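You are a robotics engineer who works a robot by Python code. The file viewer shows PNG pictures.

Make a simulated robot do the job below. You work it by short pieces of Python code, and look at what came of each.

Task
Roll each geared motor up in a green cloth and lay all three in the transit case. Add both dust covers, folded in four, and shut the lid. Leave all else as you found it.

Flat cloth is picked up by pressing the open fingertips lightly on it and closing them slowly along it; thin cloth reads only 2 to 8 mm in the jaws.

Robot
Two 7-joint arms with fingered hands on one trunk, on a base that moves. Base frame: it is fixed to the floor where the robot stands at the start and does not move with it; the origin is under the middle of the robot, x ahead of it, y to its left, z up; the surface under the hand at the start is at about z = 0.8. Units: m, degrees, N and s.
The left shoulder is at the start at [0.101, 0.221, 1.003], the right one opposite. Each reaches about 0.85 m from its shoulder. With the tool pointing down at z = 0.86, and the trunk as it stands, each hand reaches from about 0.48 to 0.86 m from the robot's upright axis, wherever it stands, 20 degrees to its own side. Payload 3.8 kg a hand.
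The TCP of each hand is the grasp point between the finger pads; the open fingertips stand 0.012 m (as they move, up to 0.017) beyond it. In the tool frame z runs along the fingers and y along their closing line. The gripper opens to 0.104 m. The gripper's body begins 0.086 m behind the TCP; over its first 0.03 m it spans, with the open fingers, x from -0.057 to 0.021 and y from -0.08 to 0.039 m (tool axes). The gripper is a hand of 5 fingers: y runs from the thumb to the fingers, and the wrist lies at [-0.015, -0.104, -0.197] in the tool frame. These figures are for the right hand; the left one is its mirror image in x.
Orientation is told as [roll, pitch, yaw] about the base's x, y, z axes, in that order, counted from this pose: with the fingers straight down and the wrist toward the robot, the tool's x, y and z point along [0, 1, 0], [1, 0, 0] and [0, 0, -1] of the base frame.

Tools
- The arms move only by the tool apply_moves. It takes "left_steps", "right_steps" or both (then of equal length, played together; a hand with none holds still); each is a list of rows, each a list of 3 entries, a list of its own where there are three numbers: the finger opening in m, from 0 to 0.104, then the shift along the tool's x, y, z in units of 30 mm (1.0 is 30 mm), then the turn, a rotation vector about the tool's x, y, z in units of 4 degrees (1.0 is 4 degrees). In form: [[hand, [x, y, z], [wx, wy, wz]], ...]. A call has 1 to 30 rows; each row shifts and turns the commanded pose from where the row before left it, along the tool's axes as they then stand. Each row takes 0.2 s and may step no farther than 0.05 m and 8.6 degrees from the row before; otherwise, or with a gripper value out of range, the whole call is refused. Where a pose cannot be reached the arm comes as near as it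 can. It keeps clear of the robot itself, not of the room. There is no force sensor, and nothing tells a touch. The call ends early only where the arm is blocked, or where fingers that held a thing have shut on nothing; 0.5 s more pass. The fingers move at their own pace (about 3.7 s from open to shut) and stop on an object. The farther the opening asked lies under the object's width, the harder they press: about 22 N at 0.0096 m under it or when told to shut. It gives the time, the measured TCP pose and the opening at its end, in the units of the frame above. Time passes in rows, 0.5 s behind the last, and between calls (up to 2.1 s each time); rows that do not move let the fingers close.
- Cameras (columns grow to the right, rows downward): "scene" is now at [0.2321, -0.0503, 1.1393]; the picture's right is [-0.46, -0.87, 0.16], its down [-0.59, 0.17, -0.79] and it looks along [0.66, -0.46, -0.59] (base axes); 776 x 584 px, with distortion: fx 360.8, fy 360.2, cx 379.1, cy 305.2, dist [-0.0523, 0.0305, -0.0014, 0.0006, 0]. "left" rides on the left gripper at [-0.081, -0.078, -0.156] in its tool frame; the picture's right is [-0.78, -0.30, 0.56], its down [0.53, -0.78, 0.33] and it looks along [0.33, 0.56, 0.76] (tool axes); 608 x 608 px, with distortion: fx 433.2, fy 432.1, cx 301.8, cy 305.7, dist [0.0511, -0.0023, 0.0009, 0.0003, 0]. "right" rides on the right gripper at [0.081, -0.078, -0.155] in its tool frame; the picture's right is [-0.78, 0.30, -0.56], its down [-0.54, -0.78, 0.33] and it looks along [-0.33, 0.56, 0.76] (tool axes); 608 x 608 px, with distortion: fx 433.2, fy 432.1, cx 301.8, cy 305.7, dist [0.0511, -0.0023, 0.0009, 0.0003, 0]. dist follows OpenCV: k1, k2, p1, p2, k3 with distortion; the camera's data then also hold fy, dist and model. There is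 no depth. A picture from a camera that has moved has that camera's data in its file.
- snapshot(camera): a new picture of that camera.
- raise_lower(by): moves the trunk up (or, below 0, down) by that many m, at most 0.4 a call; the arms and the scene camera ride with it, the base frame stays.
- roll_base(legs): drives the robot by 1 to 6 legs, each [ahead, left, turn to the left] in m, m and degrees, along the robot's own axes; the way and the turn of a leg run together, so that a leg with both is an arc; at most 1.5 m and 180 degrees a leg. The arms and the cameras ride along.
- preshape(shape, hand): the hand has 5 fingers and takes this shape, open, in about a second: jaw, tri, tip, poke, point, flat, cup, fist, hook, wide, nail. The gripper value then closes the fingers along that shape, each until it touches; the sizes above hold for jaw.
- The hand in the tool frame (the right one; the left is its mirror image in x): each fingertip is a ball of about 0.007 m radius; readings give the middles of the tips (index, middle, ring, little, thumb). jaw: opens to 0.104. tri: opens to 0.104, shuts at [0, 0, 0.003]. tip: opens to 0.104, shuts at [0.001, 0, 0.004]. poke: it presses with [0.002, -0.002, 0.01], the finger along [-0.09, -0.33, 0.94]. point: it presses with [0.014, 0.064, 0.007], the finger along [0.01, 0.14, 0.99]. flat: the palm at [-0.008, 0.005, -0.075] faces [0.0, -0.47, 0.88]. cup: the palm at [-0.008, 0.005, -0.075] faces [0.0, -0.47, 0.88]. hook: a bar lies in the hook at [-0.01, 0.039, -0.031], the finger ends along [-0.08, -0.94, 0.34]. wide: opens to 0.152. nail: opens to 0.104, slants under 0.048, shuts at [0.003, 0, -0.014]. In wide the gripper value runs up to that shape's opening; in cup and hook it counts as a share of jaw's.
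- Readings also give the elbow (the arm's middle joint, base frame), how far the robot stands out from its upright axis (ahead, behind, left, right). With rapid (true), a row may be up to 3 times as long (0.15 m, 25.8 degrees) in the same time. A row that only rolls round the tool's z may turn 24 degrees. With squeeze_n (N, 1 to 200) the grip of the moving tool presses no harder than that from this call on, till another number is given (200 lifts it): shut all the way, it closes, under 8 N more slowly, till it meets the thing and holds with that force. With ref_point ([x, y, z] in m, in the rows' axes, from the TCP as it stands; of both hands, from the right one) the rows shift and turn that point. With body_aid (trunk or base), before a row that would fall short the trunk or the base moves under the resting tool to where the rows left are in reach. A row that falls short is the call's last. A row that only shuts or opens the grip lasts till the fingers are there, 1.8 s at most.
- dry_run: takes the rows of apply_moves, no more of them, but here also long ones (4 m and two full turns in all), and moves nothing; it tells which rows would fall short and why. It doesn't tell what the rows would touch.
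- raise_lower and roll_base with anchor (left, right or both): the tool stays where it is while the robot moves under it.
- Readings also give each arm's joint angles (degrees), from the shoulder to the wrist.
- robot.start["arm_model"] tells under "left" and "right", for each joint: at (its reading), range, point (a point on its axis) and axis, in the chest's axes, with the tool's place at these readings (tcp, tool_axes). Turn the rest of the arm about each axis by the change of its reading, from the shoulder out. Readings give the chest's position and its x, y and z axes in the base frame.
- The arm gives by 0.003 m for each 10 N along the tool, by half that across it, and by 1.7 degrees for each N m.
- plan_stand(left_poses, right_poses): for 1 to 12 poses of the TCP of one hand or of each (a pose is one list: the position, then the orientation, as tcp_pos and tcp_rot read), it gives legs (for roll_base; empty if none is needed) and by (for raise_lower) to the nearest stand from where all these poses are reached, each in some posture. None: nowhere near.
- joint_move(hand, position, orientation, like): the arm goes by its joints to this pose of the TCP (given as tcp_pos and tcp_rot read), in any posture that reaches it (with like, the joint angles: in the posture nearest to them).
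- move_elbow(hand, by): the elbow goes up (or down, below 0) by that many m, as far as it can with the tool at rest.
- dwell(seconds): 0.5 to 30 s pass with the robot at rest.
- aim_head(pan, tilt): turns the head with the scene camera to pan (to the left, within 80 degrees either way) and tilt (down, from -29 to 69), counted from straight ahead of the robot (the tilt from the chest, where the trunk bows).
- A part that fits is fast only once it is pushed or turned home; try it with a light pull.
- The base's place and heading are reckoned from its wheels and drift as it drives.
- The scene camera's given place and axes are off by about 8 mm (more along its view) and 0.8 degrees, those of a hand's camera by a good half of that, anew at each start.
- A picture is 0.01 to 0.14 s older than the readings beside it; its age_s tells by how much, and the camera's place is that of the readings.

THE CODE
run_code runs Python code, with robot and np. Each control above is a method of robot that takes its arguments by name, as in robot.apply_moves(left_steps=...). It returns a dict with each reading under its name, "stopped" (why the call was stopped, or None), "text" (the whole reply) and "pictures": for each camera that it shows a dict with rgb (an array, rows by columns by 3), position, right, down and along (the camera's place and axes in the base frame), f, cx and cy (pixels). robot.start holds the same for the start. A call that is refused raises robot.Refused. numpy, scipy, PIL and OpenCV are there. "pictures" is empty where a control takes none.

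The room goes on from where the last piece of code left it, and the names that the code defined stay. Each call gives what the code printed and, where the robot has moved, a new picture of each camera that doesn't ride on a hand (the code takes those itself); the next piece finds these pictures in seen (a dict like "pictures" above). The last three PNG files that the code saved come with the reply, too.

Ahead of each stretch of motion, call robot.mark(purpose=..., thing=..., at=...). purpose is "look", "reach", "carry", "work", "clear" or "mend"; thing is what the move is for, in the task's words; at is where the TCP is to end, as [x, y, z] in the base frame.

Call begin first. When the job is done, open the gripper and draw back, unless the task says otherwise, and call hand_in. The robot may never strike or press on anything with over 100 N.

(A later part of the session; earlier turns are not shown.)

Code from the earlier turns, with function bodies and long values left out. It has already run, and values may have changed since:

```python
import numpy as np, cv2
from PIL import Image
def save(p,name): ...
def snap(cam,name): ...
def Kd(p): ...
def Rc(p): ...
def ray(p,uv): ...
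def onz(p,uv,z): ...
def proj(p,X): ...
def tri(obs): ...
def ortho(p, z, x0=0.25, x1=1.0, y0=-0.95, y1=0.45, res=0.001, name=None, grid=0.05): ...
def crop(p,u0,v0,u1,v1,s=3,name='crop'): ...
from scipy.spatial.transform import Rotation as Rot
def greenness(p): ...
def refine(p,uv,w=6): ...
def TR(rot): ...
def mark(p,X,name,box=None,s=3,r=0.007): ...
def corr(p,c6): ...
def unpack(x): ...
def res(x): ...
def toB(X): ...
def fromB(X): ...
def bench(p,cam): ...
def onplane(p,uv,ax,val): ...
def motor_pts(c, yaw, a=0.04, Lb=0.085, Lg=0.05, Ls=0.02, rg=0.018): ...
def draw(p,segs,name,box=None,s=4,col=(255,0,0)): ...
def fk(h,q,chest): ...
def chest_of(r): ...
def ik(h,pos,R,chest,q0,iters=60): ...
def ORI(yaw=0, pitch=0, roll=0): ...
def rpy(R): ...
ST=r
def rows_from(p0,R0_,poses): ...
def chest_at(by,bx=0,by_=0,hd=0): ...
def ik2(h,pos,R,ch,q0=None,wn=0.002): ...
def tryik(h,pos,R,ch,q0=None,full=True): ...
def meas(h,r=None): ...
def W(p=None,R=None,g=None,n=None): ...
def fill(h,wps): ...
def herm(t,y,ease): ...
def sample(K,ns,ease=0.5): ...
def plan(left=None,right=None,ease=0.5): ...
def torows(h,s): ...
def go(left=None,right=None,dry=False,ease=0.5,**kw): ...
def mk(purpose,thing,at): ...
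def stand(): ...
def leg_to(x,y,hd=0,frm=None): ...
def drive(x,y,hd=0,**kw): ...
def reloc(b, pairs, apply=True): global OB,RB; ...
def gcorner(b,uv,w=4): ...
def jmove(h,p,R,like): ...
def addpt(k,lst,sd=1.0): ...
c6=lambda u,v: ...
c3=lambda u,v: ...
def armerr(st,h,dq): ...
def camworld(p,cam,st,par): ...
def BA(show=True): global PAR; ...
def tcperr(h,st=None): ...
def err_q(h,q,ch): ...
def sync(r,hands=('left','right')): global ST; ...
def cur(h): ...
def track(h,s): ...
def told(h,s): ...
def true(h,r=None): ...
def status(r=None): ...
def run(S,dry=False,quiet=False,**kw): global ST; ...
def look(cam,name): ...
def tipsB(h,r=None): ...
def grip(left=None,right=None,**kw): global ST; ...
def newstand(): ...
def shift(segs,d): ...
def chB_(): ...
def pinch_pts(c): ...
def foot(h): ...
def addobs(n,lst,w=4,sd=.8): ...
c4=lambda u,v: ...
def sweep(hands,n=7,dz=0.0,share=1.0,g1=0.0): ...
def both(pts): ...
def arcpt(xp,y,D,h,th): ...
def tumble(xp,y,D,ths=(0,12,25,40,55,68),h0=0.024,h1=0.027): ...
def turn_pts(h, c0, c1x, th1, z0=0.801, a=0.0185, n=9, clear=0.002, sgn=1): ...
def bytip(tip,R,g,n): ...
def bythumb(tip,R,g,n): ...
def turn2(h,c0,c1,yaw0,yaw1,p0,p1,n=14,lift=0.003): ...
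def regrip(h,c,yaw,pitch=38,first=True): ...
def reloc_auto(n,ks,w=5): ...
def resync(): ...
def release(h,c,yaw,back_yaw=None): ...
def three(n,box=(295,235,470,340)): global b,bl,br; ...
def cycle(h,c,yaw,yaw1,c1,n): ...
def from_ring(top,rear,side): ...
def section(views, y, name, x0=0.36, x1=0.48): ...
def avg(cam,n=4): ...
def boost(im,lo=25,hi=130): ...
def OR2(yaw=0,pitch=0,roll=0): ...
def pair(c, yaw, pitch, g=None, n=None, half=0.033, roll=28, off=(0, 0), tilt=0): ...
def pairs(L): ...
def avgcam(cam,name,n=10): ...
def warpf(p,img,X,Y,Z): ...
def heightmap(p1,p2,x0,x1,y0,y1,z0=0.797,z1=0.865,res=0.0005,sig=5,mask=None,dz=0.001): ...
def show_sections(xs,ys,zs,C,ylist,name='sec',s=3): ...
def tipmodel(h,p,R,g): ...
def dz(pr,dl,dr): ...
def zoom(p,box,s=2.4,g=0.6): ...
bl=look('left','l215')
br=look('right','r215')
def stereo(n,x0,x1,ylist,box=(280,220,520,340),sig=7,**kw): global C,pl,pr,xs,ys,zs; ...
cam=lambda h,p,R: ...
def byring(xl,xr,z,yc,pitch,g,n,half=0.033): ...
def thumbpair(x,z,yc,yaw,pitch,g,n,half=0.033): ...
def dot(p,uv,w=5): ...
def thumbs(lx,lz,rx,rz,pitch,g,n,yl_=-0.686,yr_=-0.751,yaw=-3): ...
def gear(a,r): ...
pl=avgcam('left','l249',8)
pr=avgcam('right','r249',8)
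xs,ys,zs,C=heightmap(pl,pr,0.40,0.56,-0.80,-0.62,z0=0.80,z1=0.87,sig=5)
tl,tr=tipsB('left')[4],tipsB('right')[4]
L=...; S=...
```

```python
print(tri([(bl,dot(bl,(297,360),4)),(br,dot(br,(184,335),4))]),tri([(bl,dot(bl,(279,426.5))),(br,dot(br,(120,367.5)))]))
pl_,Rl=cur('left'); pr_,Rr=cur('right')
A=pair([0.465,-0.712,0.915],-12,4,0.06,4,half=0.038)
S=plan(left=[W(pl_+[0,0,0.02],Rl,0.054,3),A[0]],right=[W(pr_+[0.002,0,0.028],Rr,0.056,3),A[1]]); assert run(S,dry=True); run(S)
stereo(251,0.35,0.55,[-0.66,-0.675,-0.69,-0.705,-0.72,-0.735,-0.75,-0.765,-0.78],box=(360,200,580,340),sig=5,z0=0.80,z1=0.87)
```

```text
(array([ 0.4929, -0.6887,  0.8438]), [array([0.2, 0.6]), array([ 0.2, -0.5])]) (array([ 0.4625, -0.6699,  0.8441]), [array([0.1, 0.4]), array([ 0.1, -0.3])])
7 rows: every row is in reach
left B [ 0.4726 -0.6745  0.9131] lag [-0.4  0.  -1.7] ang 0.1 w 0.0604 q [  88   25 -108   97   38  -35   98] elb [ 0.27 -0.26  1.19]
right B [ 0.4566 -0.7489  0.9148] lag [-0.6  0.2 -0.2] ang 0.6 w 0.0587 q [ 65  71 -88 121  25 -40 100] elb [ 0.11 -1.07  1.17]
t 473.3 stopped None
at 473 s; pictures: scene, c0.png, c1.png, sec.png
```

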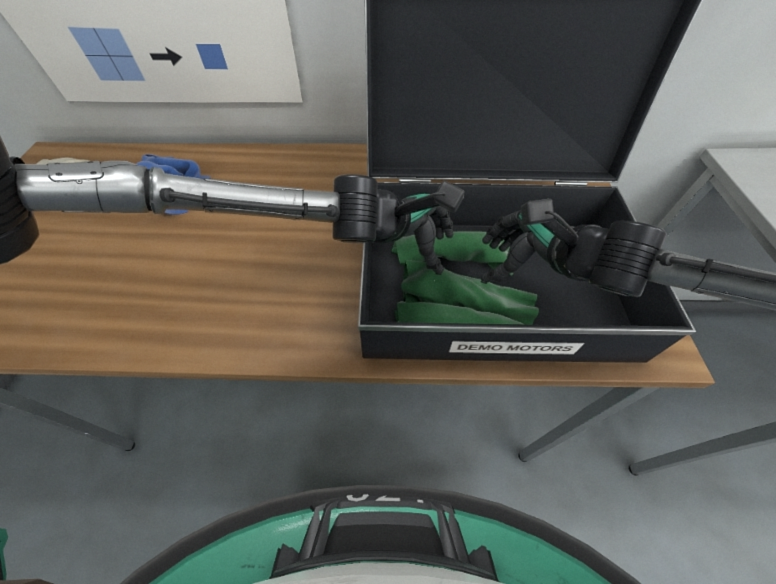

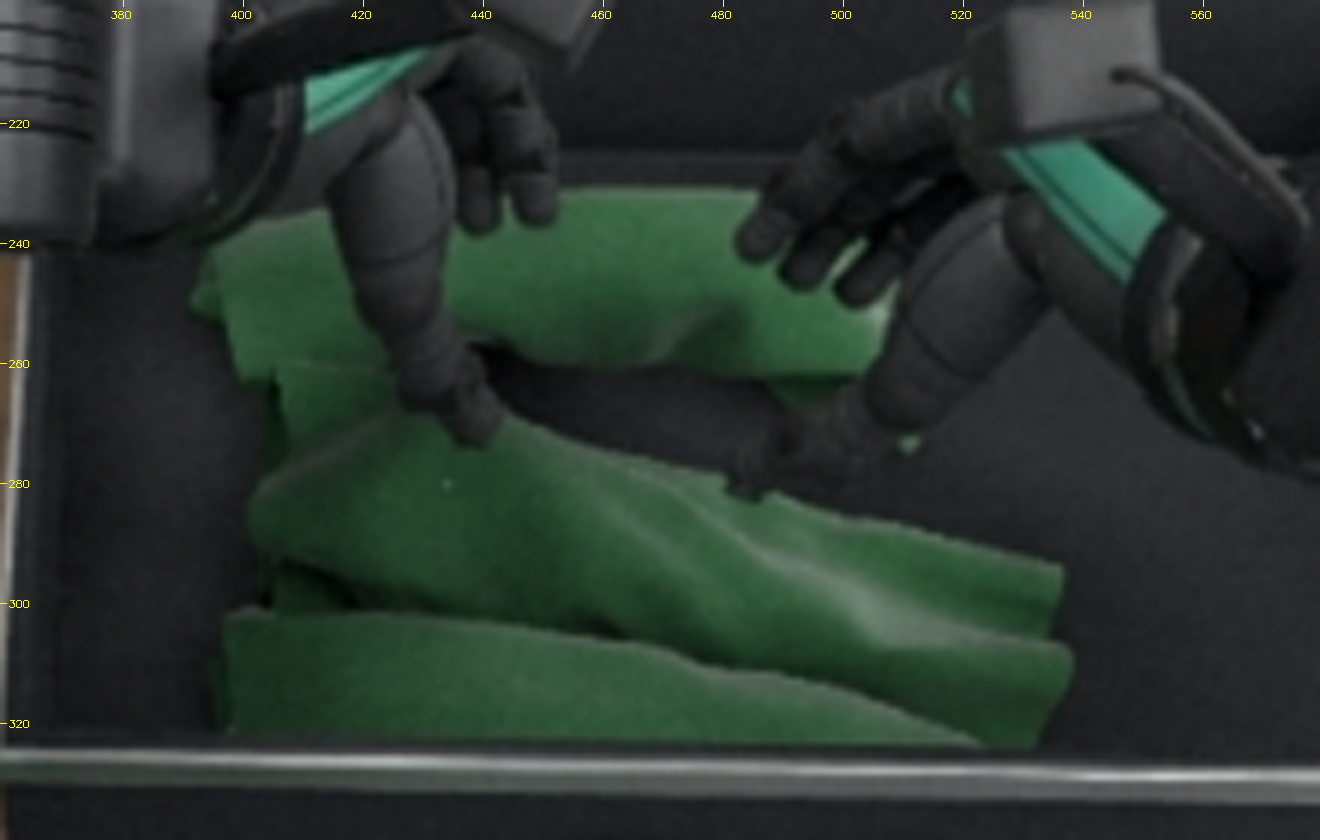

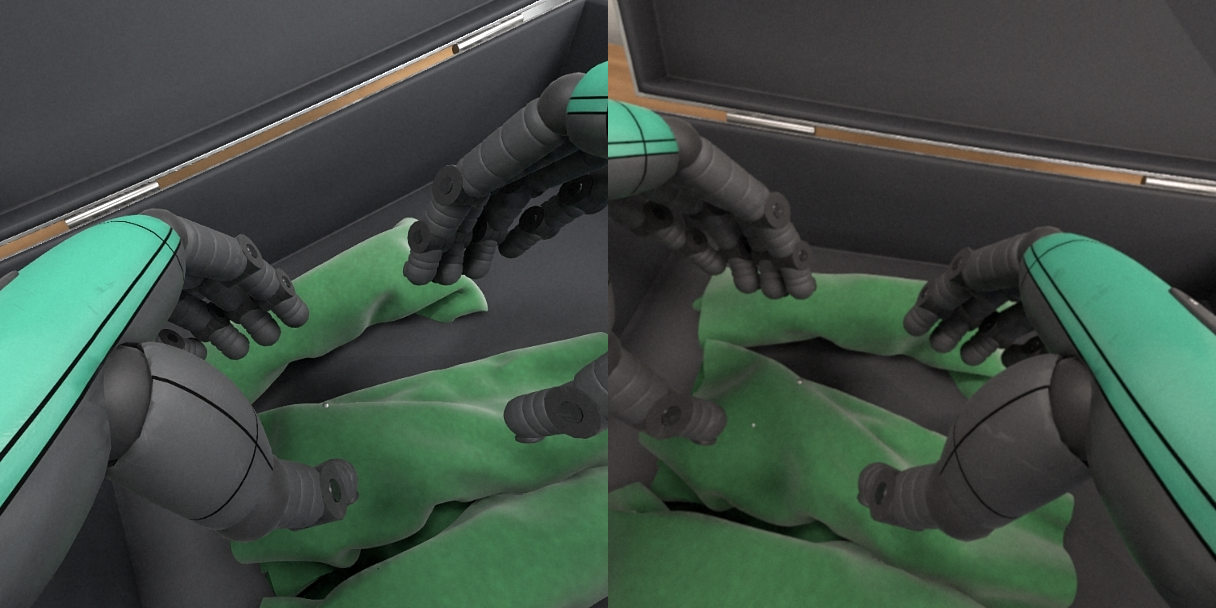

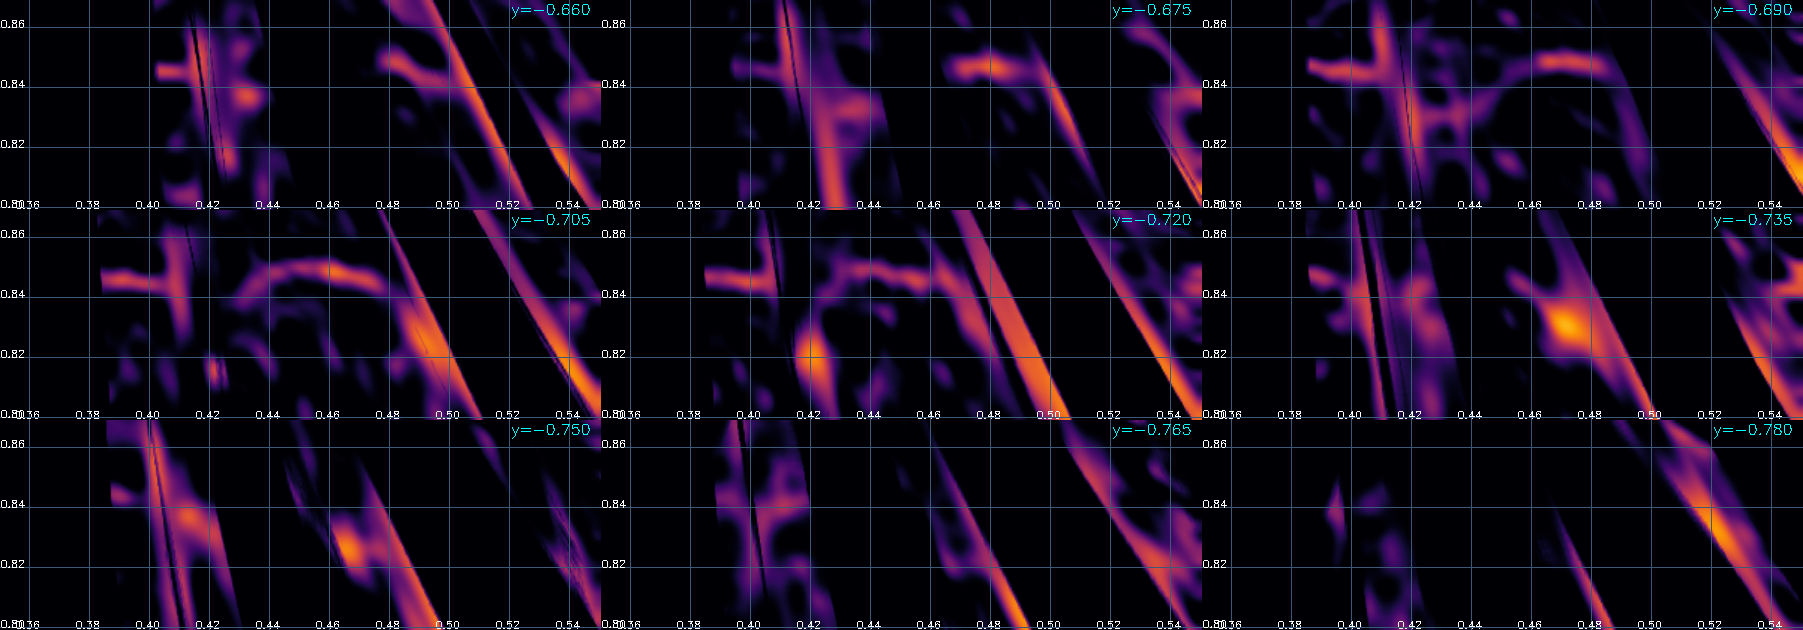

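```python
mk('mend','geared motor in green cloth',[0.473,-0.692,0.825])
Rl=OR2(-12,10,-24); pL=np.array([0.4735,-0.692,0.8255])
print(tipmodel('left',pL,Rl,0.06).round(3))
Rr=OR2(-8,6,30)
S=plan(left=[W(pL+[0,0,0.045],Rl,0.06,4),W(pL+[0,0,0.002],Rl,0.06,4),W(pL,Rl,0.04,3)],right=[W([0.462,-0.772,0.905],Rr,0.06,4),W([0.463,-0.775,0.895],Rr,0.06,4),W([0.463,-0.775,0.893],Rr,0.06,3)])
print('cam gap',np.round([np.linalg.norm(cam('left',*a[:2])-cam('right',*c_[:2])) for a,c_ in zip(S['left'],S['right'])],3))
assert run(S,dry=True); run(S); grip(left=0.018); print(tipsB('left').round(4)); three(252,(360,200,580,340))
```

```text
[[ 0.508 -0.707  0.831]
 [ 0.512 -0.692  0.824]
 [ 0.516 -0.675  0.821]
 [ 0.521 -0.657  0.826]
 [ 0.437 -0.686  0.816]]
cam gap [0.08  0.083 0.089 0.095 0.101 0.108 0.113 0.116 0.116 0.116 0.116]
11 rows: every row is in reach
left B [ 0.4728 -0.6919  0.8264] lag [-0.8 -0.3  1.2] ang 0.4 w 0.0376 q [  73   19 -107   87   14  -35  107] elb [ 0.26 -0.29  1.12]
right B [ 0.463  -0.7748  0.8931] lag [-0.2  0.1  0.2] ang 0.5 w 0.0587 q [ 63  73 -89 115  23 -27  97] elb [ 0.1  -1.07  1.17]
t 476.9 stopped None
left B [ 0.4731 -0.6917  0.8257] lag [-0.5 -0.1  0.5] ang 0.3 w 0.0333 q [  73   19 -107   87   14  -35  107] elb [ 0.26 -0.29  1.12]
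right B [ 0.463  -0.7747  0.8931] lag [-0.2  0.2  0.2] ang 0.5 w 0.0587 q [ 63  73 -89 115  23 -27  97] elb [ 0.1  -1.07  1.17]
t 477.8 stopped None
[[ 0.4974 -0.7033  0.8287]
 [ 0.5011 -0.6883  0.8225]
 [ 0.5038 -0.6724  0.8181]
 [ 0.5057 -0.6535  0.8235]
 [ 0.4474 -0.6914  0.8199]]
at 478 s; pictures: scene, s252.png, c0.png, c1.png
```

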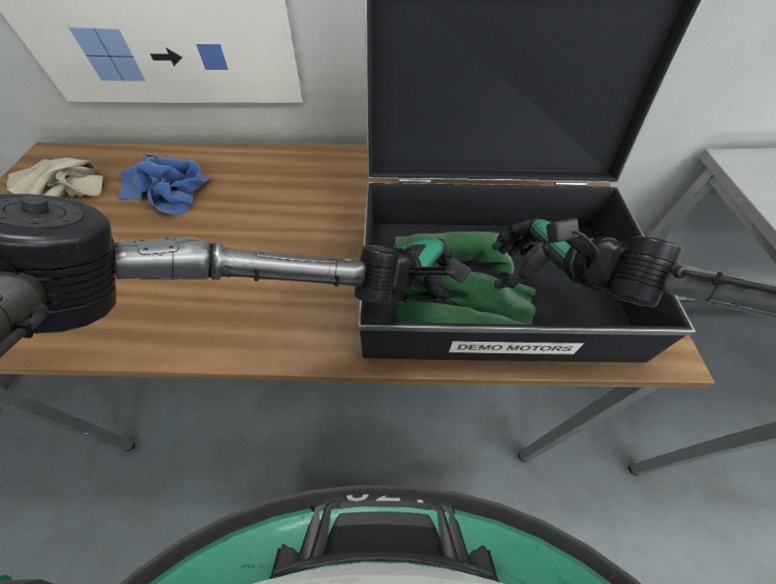

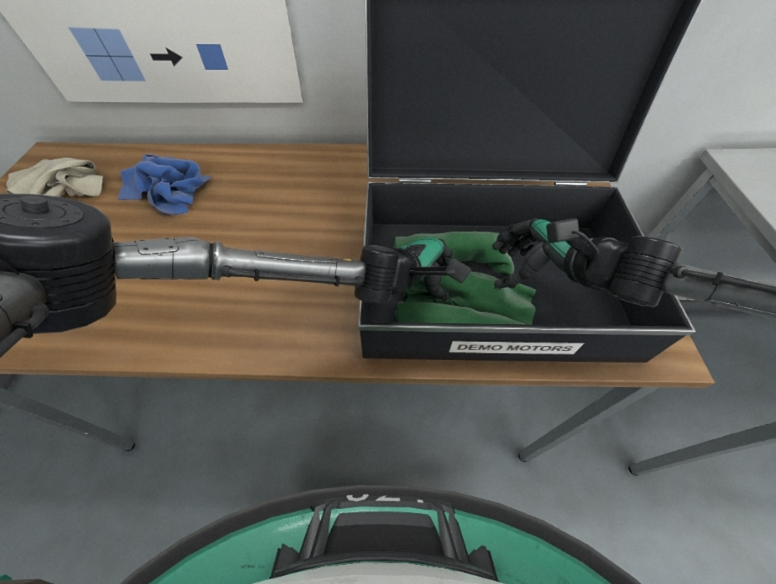

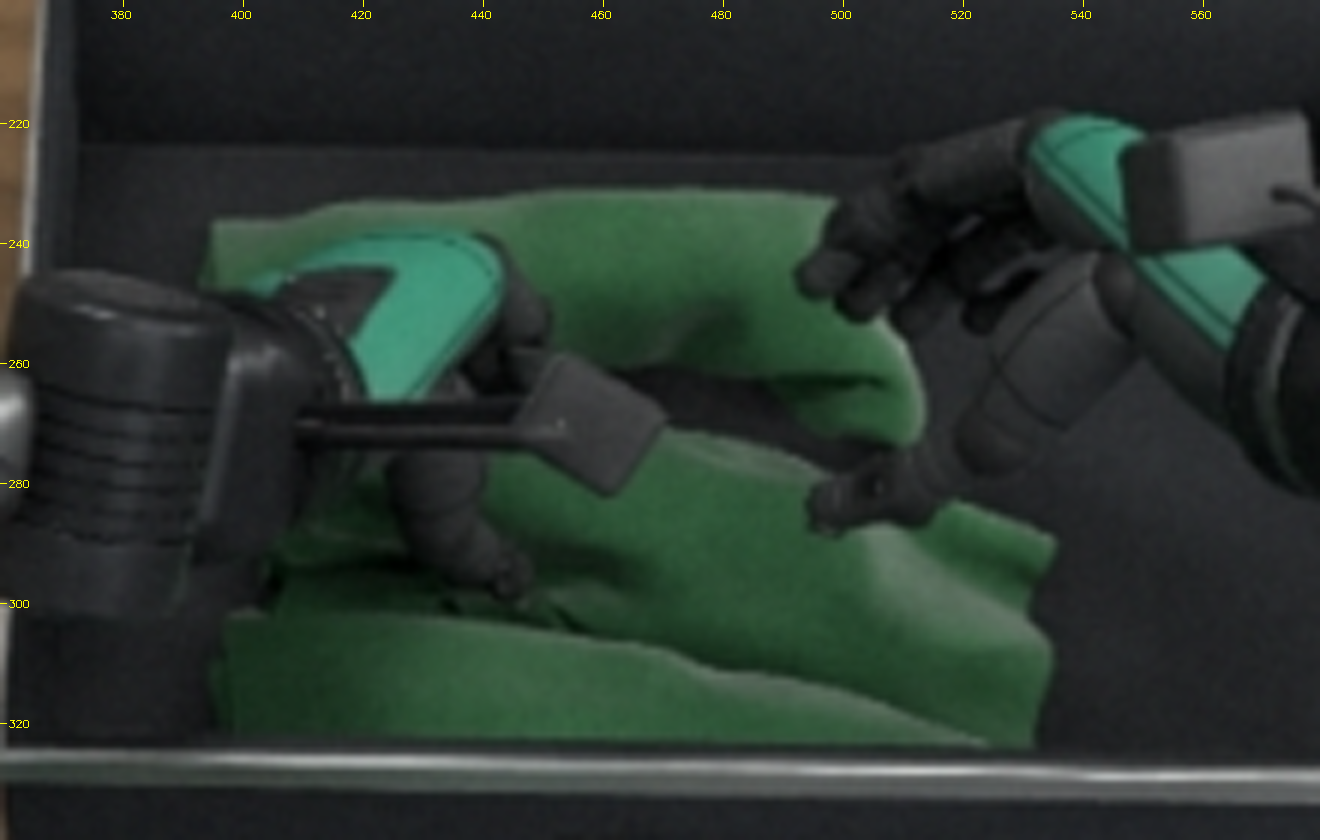

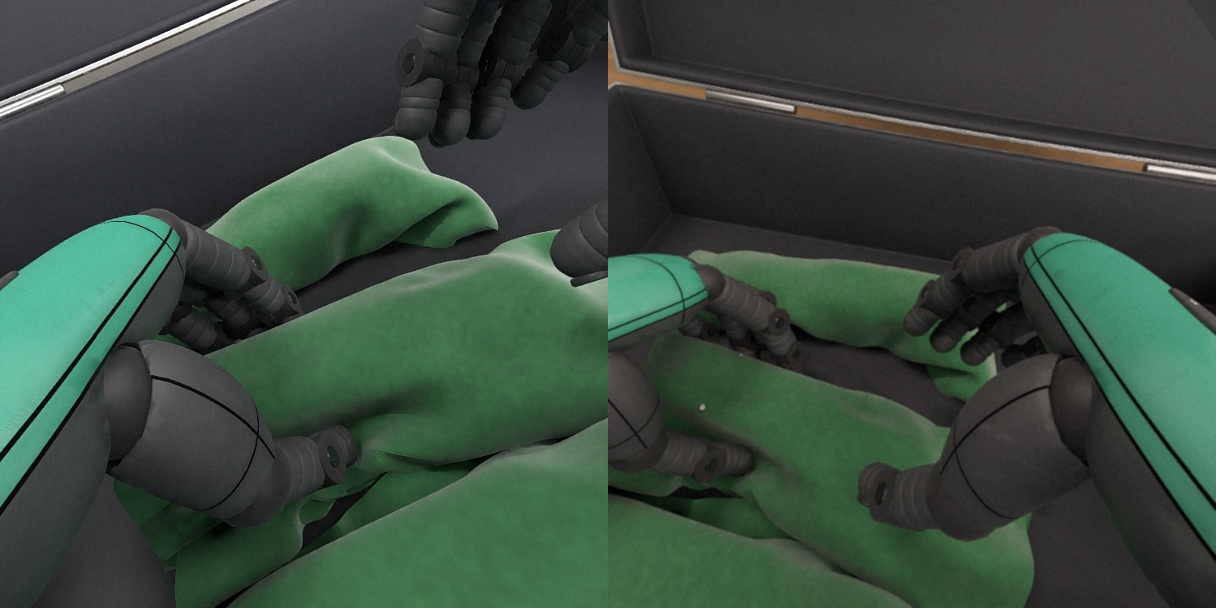

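```python
pL=np.array([0.4745,-0.692,0.8258]); Rl=OR2(0,10,-24); Rr=OR2(0,13,30); pR=np.array([0.4745,-0.759,0.8238])
print(tipmodel('right',pR,Rr,0.036).round(4))
S=plan(left=[W(pL+[0,0,0.001],Rl,None,5),W(pL,Rl,None,5),W(pL,Rl,None,3)],right=[W(pR+[0,-0.004,0.052],Rr,0.06,5),W(pR+[0,0,0.003],Rr,0.058,5),W(pR,Rr,0.036,3)])
print('cam gap',np.round([np.linalg.norm(cam('left',*a[:2])-cam('right',*c_[:2])) for a,c_ in zip(S['left'],S['right'])],3))
assert run(S,dry=True); run(S); grip(right=0.015); print(tipsB('left').round(4)); print(tipsB('right').round(4)); three(253,(360,200,580,340))
```

```text
[[ 0.499  -0.7518  0.829 ]
 [ 0.5009 -0.7665  0.8207]
 [ 0.502  -0.7832  0.8158]
 [ 0.5033 -0.8022  0.8191]
 [ 0.4499 -0.7575  0.8155]]
cam gap [0.11  0.103 0.095 0.087 0.081 0.076 0.07  0.066 0.064 0.064 0.064 0.064
 0.064]
13 rows: every row is in reach
left B [ 0.4734 -0.6913  0.8253] lag [-1.3 -0.3  0.1] ang 0.1 w 0.0314 q [  70   17 -104   88   10  -49  115] elb [ 0.26 -0.3   1.1 ]
right B [ 0.476  -0.7587  0.8257] lag [1.4 0.2 1.9] ang 0.5 w 0.035 q [ 45  64 -79 102  -4 -14 108] elb [ 0.11 -1.05  1.12]
t 481.8 stopped None
left B [ 0.4735 -0.6913  0.8256] lag [-1.2 -0.4  0.4] ang 0.2 w 0.0314 q [  70   17 -104   88   10  -49  115] elb [ 0.26 -0.3   1.1 ]
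right B [ 0.476  -0.7589  0.8262] lag [1.4 0.  2.4] ang 0.6 w 0.03 q [ 46  64 -79 102  -4 -14 108] elb [ 0.11 -1.05  1.12]
t 482.7 stopped None
[[ 0.4997 -0.6995  0.828 ]
 [ 0.4998 -0.6828  0.8218]
 [ 0.4977 -0.6656  0.8183]
 [ 0.4934 -0.6484  0.8226]
 [ 0.4472 -0.6977  0.8204]]
[[ 0.5009 -0.7515  0.832 ]
 [ 0.502  -0.7659  0.8233]
 [ 0.5016 -0.7822  0.8182]
 [ 0.4985 -0.8028  0.8203]
 [ 0.4561 -0.7563  0.8205]]
at 484 s; pictures: scene, s253.png, c0.png, c1.png
```

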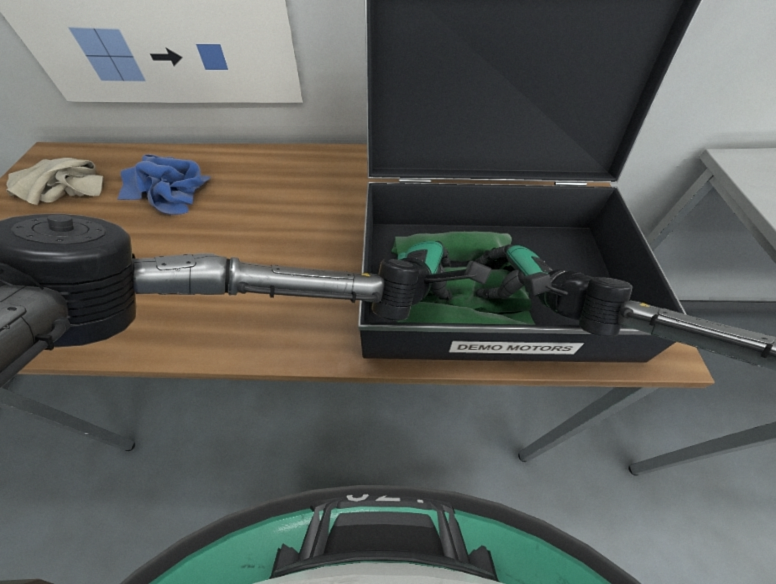

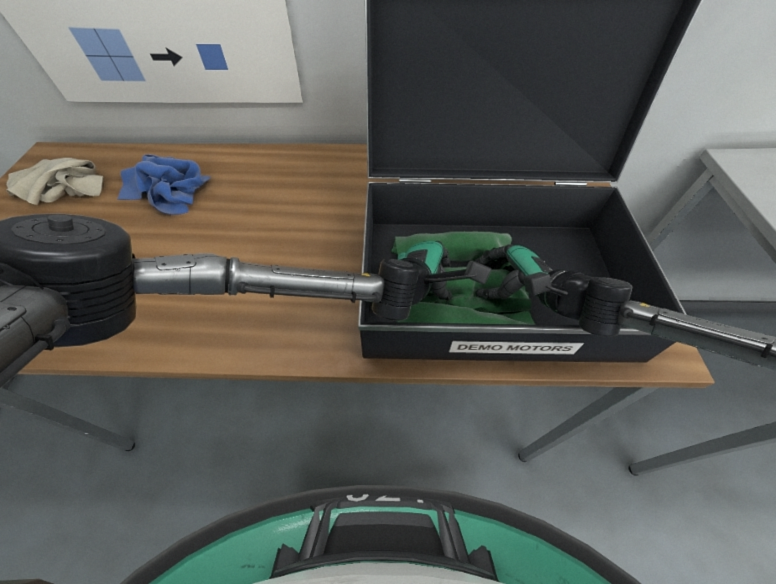

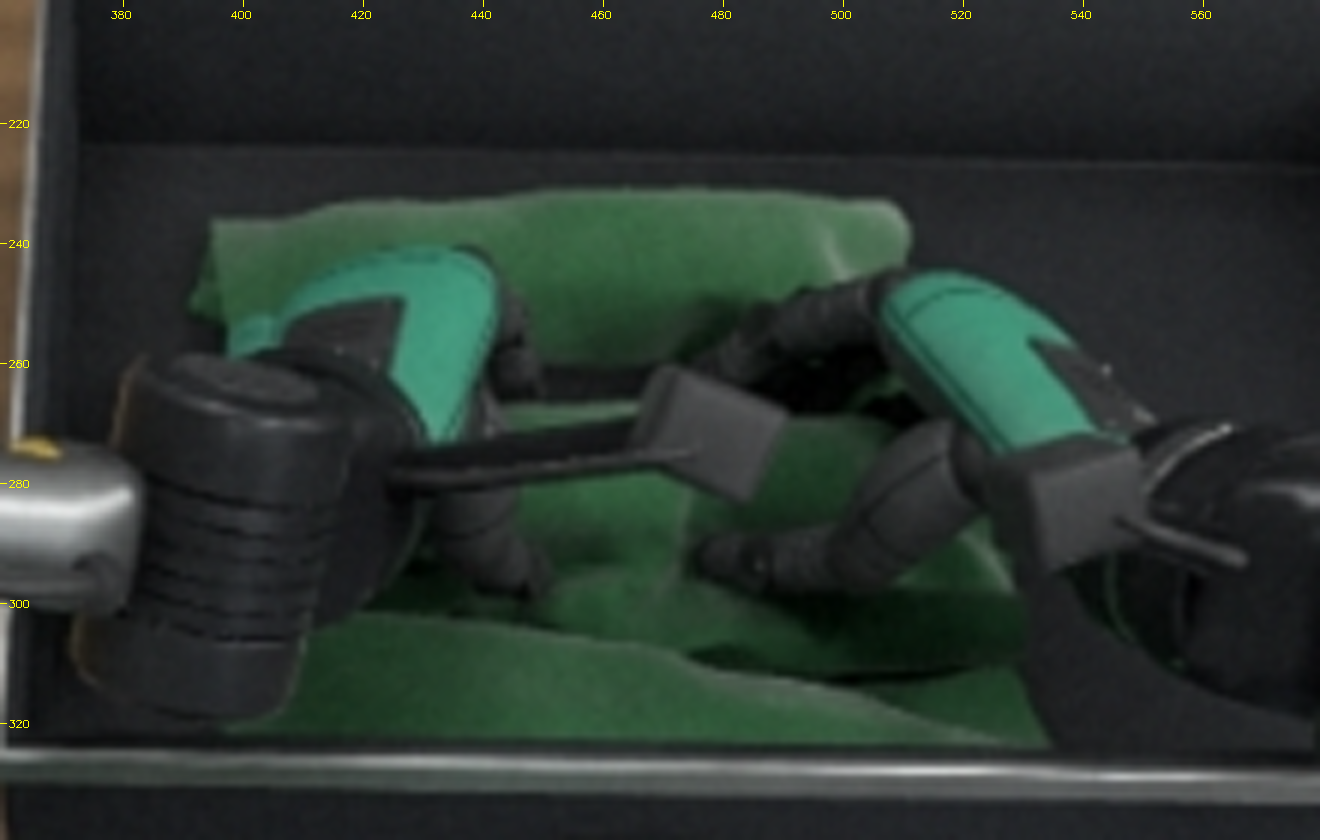

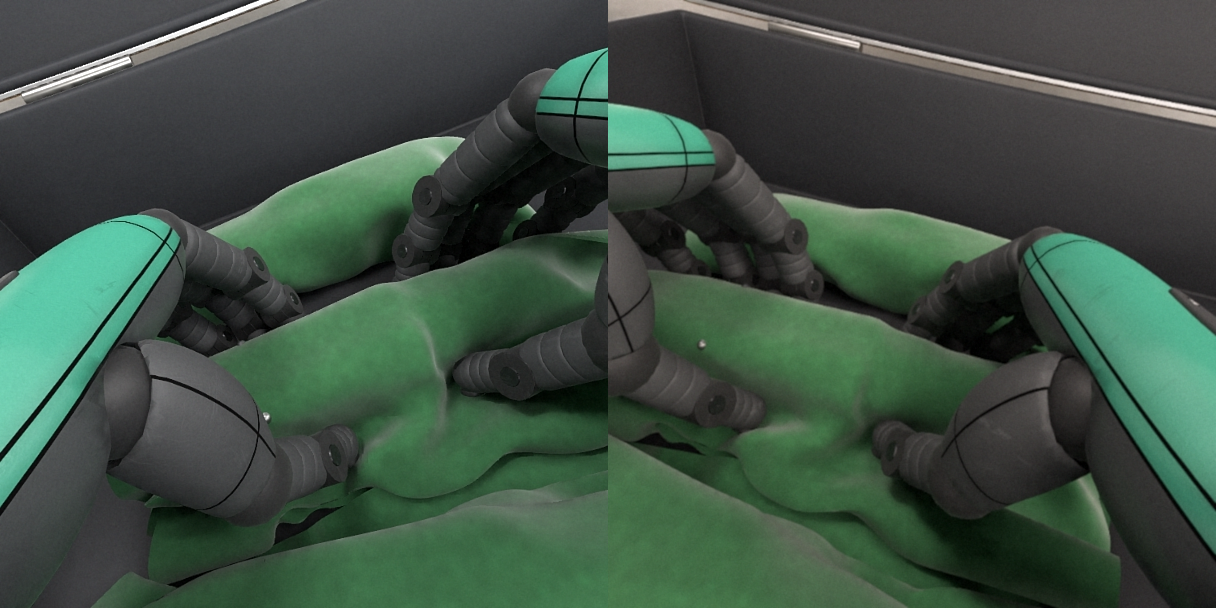

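```python
def hold():
    (pl_,Rl),(pr_,Rr)=cur('left'),cur('right'); c=(pl_+pr_)/2
    def f(c1,dyaw=0,dpitch=0,n=None,g=None):
        Q=Rot.from_euler('z',dyaw,degrees=True).as_matrix()@Rot.from_euler('y',-dpitch,degrees=True).as_matrix()
        gl,gr=(g if isinstance(g,tuple) else (g,g))
        return W(np.array(c1)+Q@(pl_-c),Q@Rl,gl,n),W(np.array(c1)+Q@(pr_-c),Q@Rr,gr,n)
    return c,f
cH,HA=hold(); print(cH)
mk('mend','geared motor in green cloth',[0.50,-0.60,1.03])
run(plan(**pairs([HA(cH+[0,0,0.024],n=5)]),ease=1))
assert ST['left_width']>0.025 and ST['right_width']>0.0145
S=plan(**pairs([HA([0.48,-0.722,0.93],n=5),HA([0.49,-0.69,1.015],n=4),HA([0.50,-0.60,1.035],n=4)])); assert run(S,dry=True); run(S)
print(tipsB('left').round(4)); print(tipsB('right').round(4)); three(254,(290,120,560,340))
```

```text
[ 0.4745 -0.7255  0.8248]
left B [ 0.4747 -0.692   0.8469] lag [ 0.  -0.7 -2.4] ang 0.4 w 0.0297 q [  72   18 -102   91   12  -51  113] elb [ 0.26 -0.3   1.11]
right B [ 0.4751 -0.7587  0.8479] lag [0.4 0.2 0.1] ang 0.3 w 0.0257 q [ 50  67 -82 105   2 -15 105] elb [ 0.11 -1.06  1.13]
t 485.7 stopped None
13 rows: every row is in reach
left B [ 0.5004 -0.5666  1.0342] lag [ 0.3 -0.4 -1.6] ang 0.3 w 0.0294 q [ 92  44 -94 114  43 -52  92] elb [ 0.22 -0.18  1.22]
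right B [ 0.499  -0.6333  1.0339] lag [-1.   0.1 -0. ] ang 0.5 w 0.0244 q [ 83  56 -89 118  36 -43  92] elb [ 0.19 -1.03  1.2 ]
t 489.5 stopped None
[[ 0.5245 -0.573   1.0373]
 [ 0.5251 -0.5585  1.0306]
 [ 0.5246 -0.5408  1.0271]
 [ 0.5208 -0.5226  1.031 ]
 [ 0.4745 -0.5687  1.026 ]]
[[ 0.5238 -0.6264  1.0393]
 [ 0.5225 -0.6407  1.0303]
 [ 0.5174 -0.6573  1.0232]
 [ 0.5184 -0.6768  1.0264]
 [ 0.4785 -0.6326  1.0257]]
at 491 s; pictures: scene, s254.png, c0.png, c1.png
```

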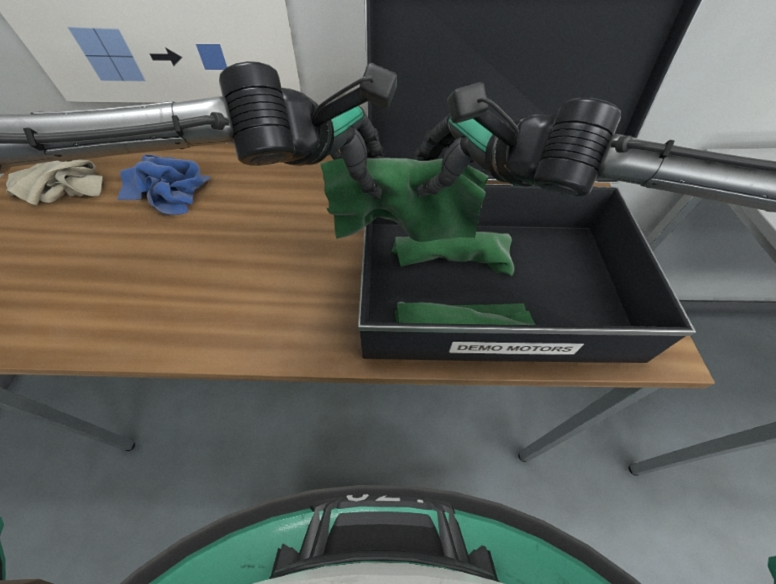

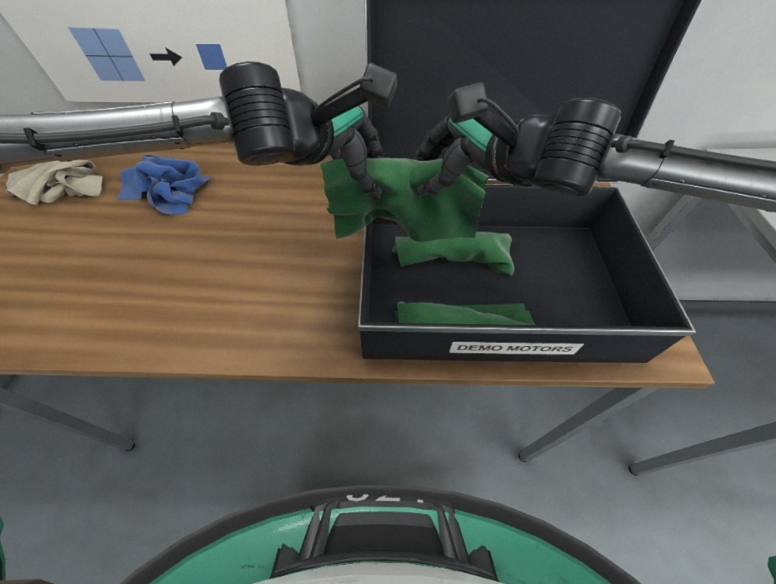

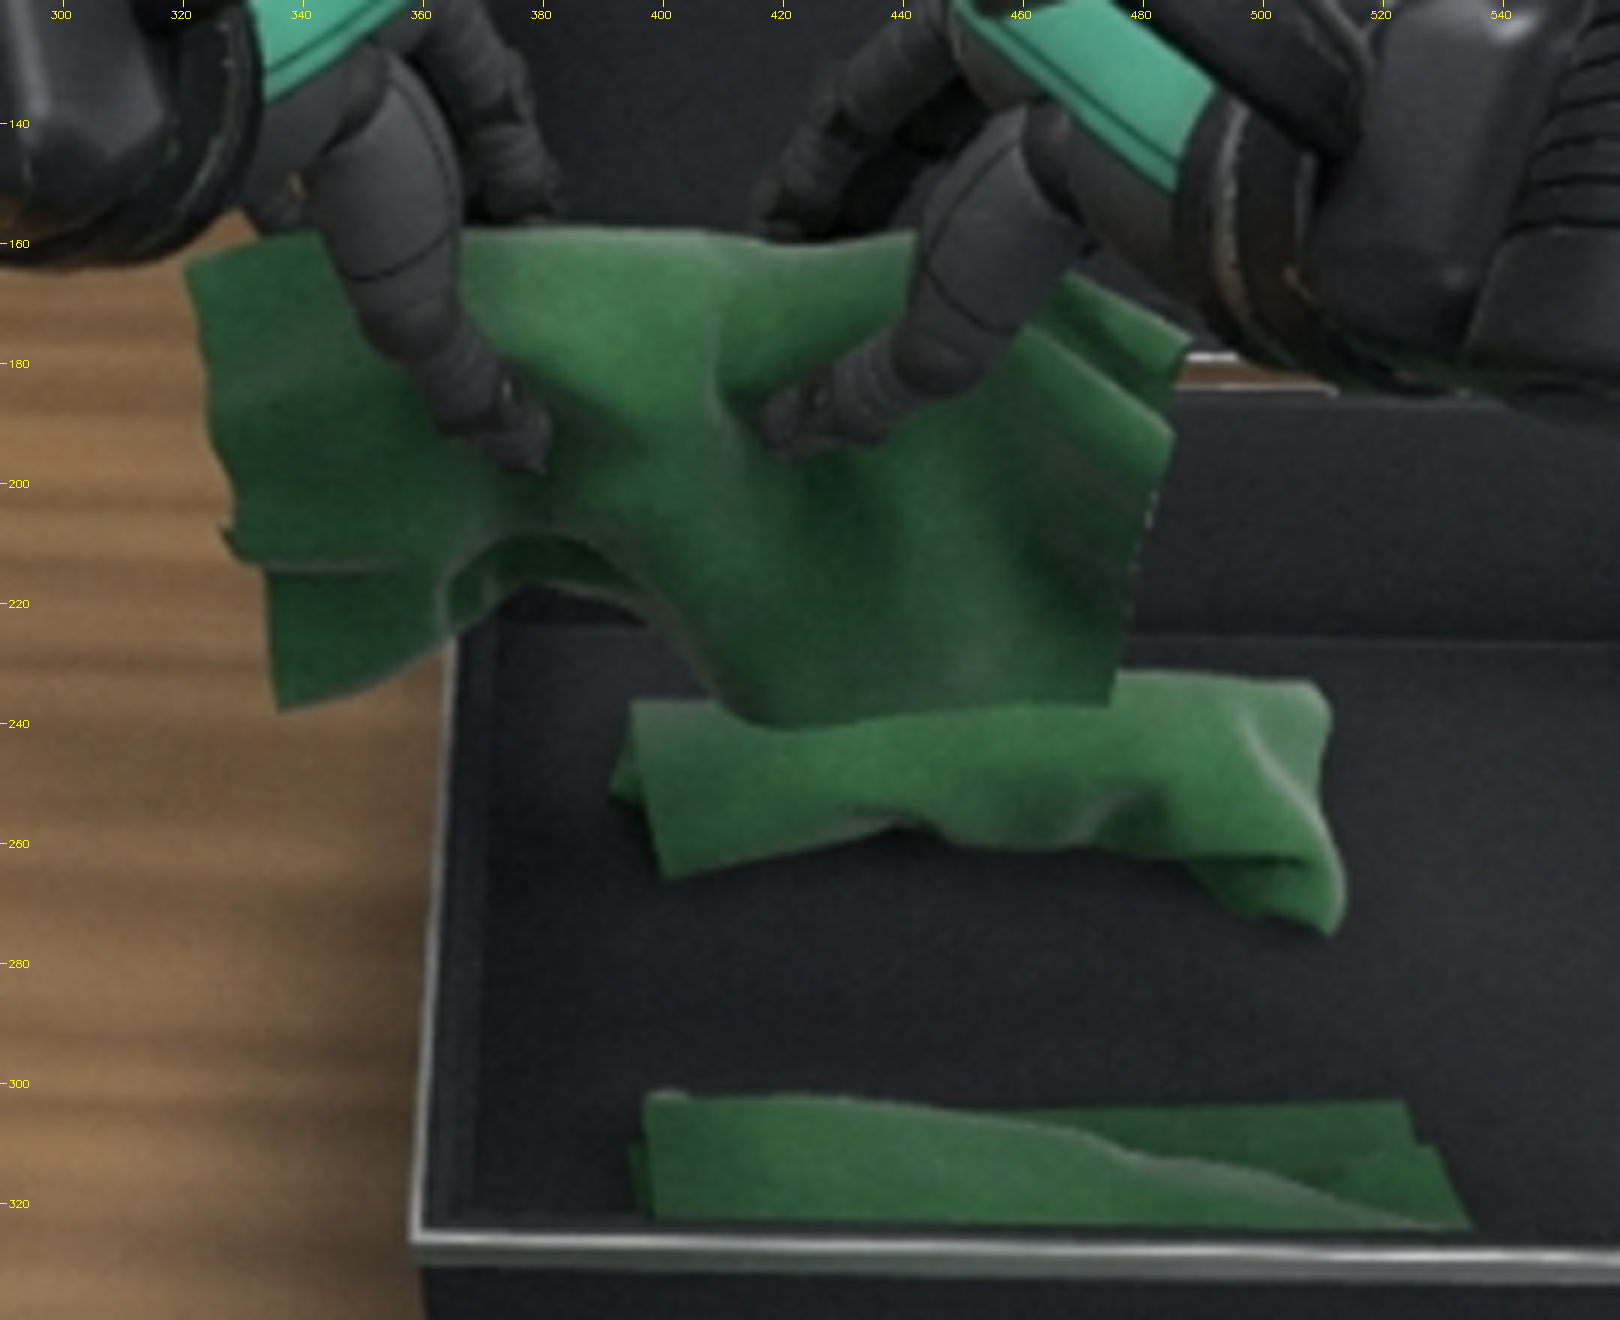

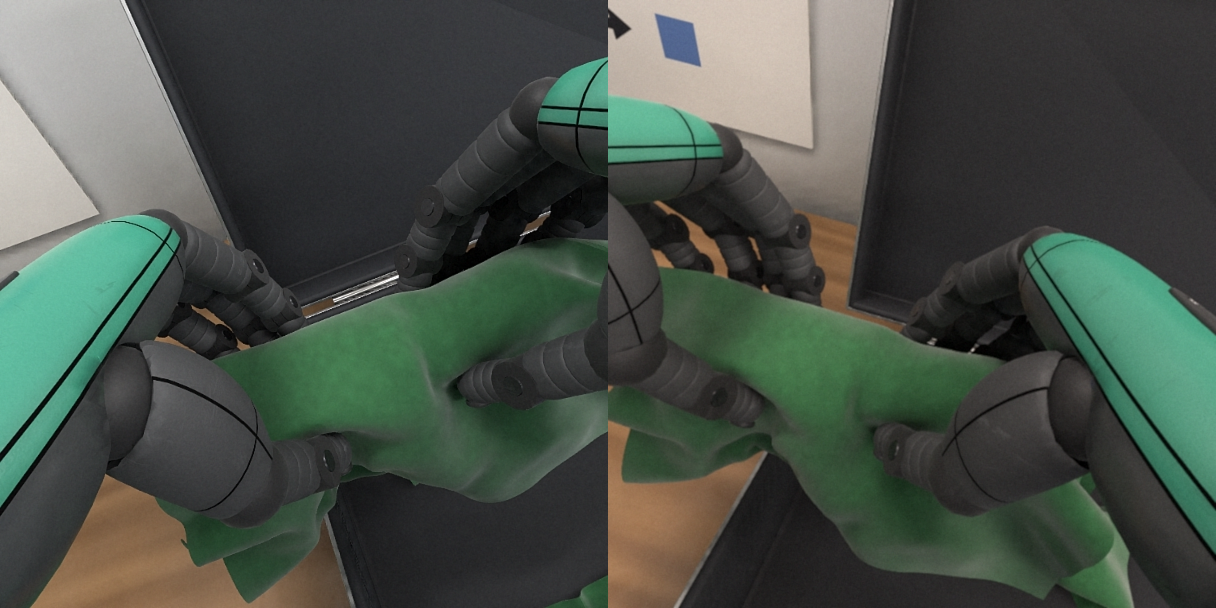

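```python
mk('mend','geared motor in green cloth',[0.52,-0.33,0.82])
r=drive(-0.04,-0.335,0); 
b=look('scene','s255'); reloc_auto('s255',['Knl','pbl','pbr','tfl'],w=5); print(stand()); status()
cH,HA=hold(); print(cH,[np.degrees(np.arctan2(*(cur('left')[0]-cur('right')[0])[[0,1]]))])
YA=-0.335
Lp=[HA([0.45,YA,0.97],n=4),HA([0.43,YA,0.905],n=3),HA([0.46,YA,0.862],n=4),HA([0.50,YA,0.833],n=4),HA([0.52,YA,0.823],n=3)]
S=plan(**pairs(Lp)); assert run(S,dry=True); run(S)
print(tipsB('left').round(4)); print(tipsB('right').round(4)); three(256,(280,200,500,340))
```

```text
stand (array([-0.04290183, -0.33186133]), np.float64(-0.11230942492431595)) None 493.9
['Knl', 'pbr', 'tfl']
reloc mm [0.5 0.6] deg 0.06 res [-0.2  0.  -0.  -0.4  0.3  0.9]
(array([-0.04237837, -0.33131489]), np.float64(-0.05660471333610673))
left B [ 0.4898 -0.3207  1.0343] lag [0. 0. 0.] ang 0.0 w 0.0294 q [ 92  44 -94 114  42 -52  92] elb [0.21 0.07 1.22]
right B [ 0.4883 -0.3876  1.0337] lag [0. 0. 0.] ang 0.0 w 0.0244 q [ 83  56 -89 118  35 -43  92] elb [ 0.17 -0.78  1.19]
t 493.9 stopped None
[ 0.4890615  -0.35411901  1.03403969] [np.float64(1.224888512523729)]
18 rows: every row is in reach
left B [ 0.5198 -0.3031  0.8292] lag [-0.9 -1.9  6.1] ang 0.1 w 0.0297 q [  71   36 -101   90   14  -33  105] elb [0.22 0.04 1.13]
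right B [ 0.5184 -0.3696  0.8225] lag [-0.9 -1.3 -0.1] ang 0.4 w 0.0244 q [ 59  39 -91  89   0 -26 111] elb [ 0.19 -0.72  1.09]
t 499.3 stopped None
[[ 0.5439 -0.3096  0.8324]
 [ 0.5446 -0.2952  0.8256]
 [ 0.5442 -0.2775  0.8221]
 [ 0.5405 -0.2593  0.8259]
 [ 0.4928 -0.3067  0.8215]]
[[ 0.5432 -0.3628  0.8279]
 [ 0.5423 -0.3773  0.8173]
 [ 0.5391 -0.3935  0.8126]
 [ 0.5377 -0.4131  0.8149]
 [ 0.4996 -0.369   0.8155]]
at 501 s; pictures: scene, s256.png, c0.png, c1.png
```

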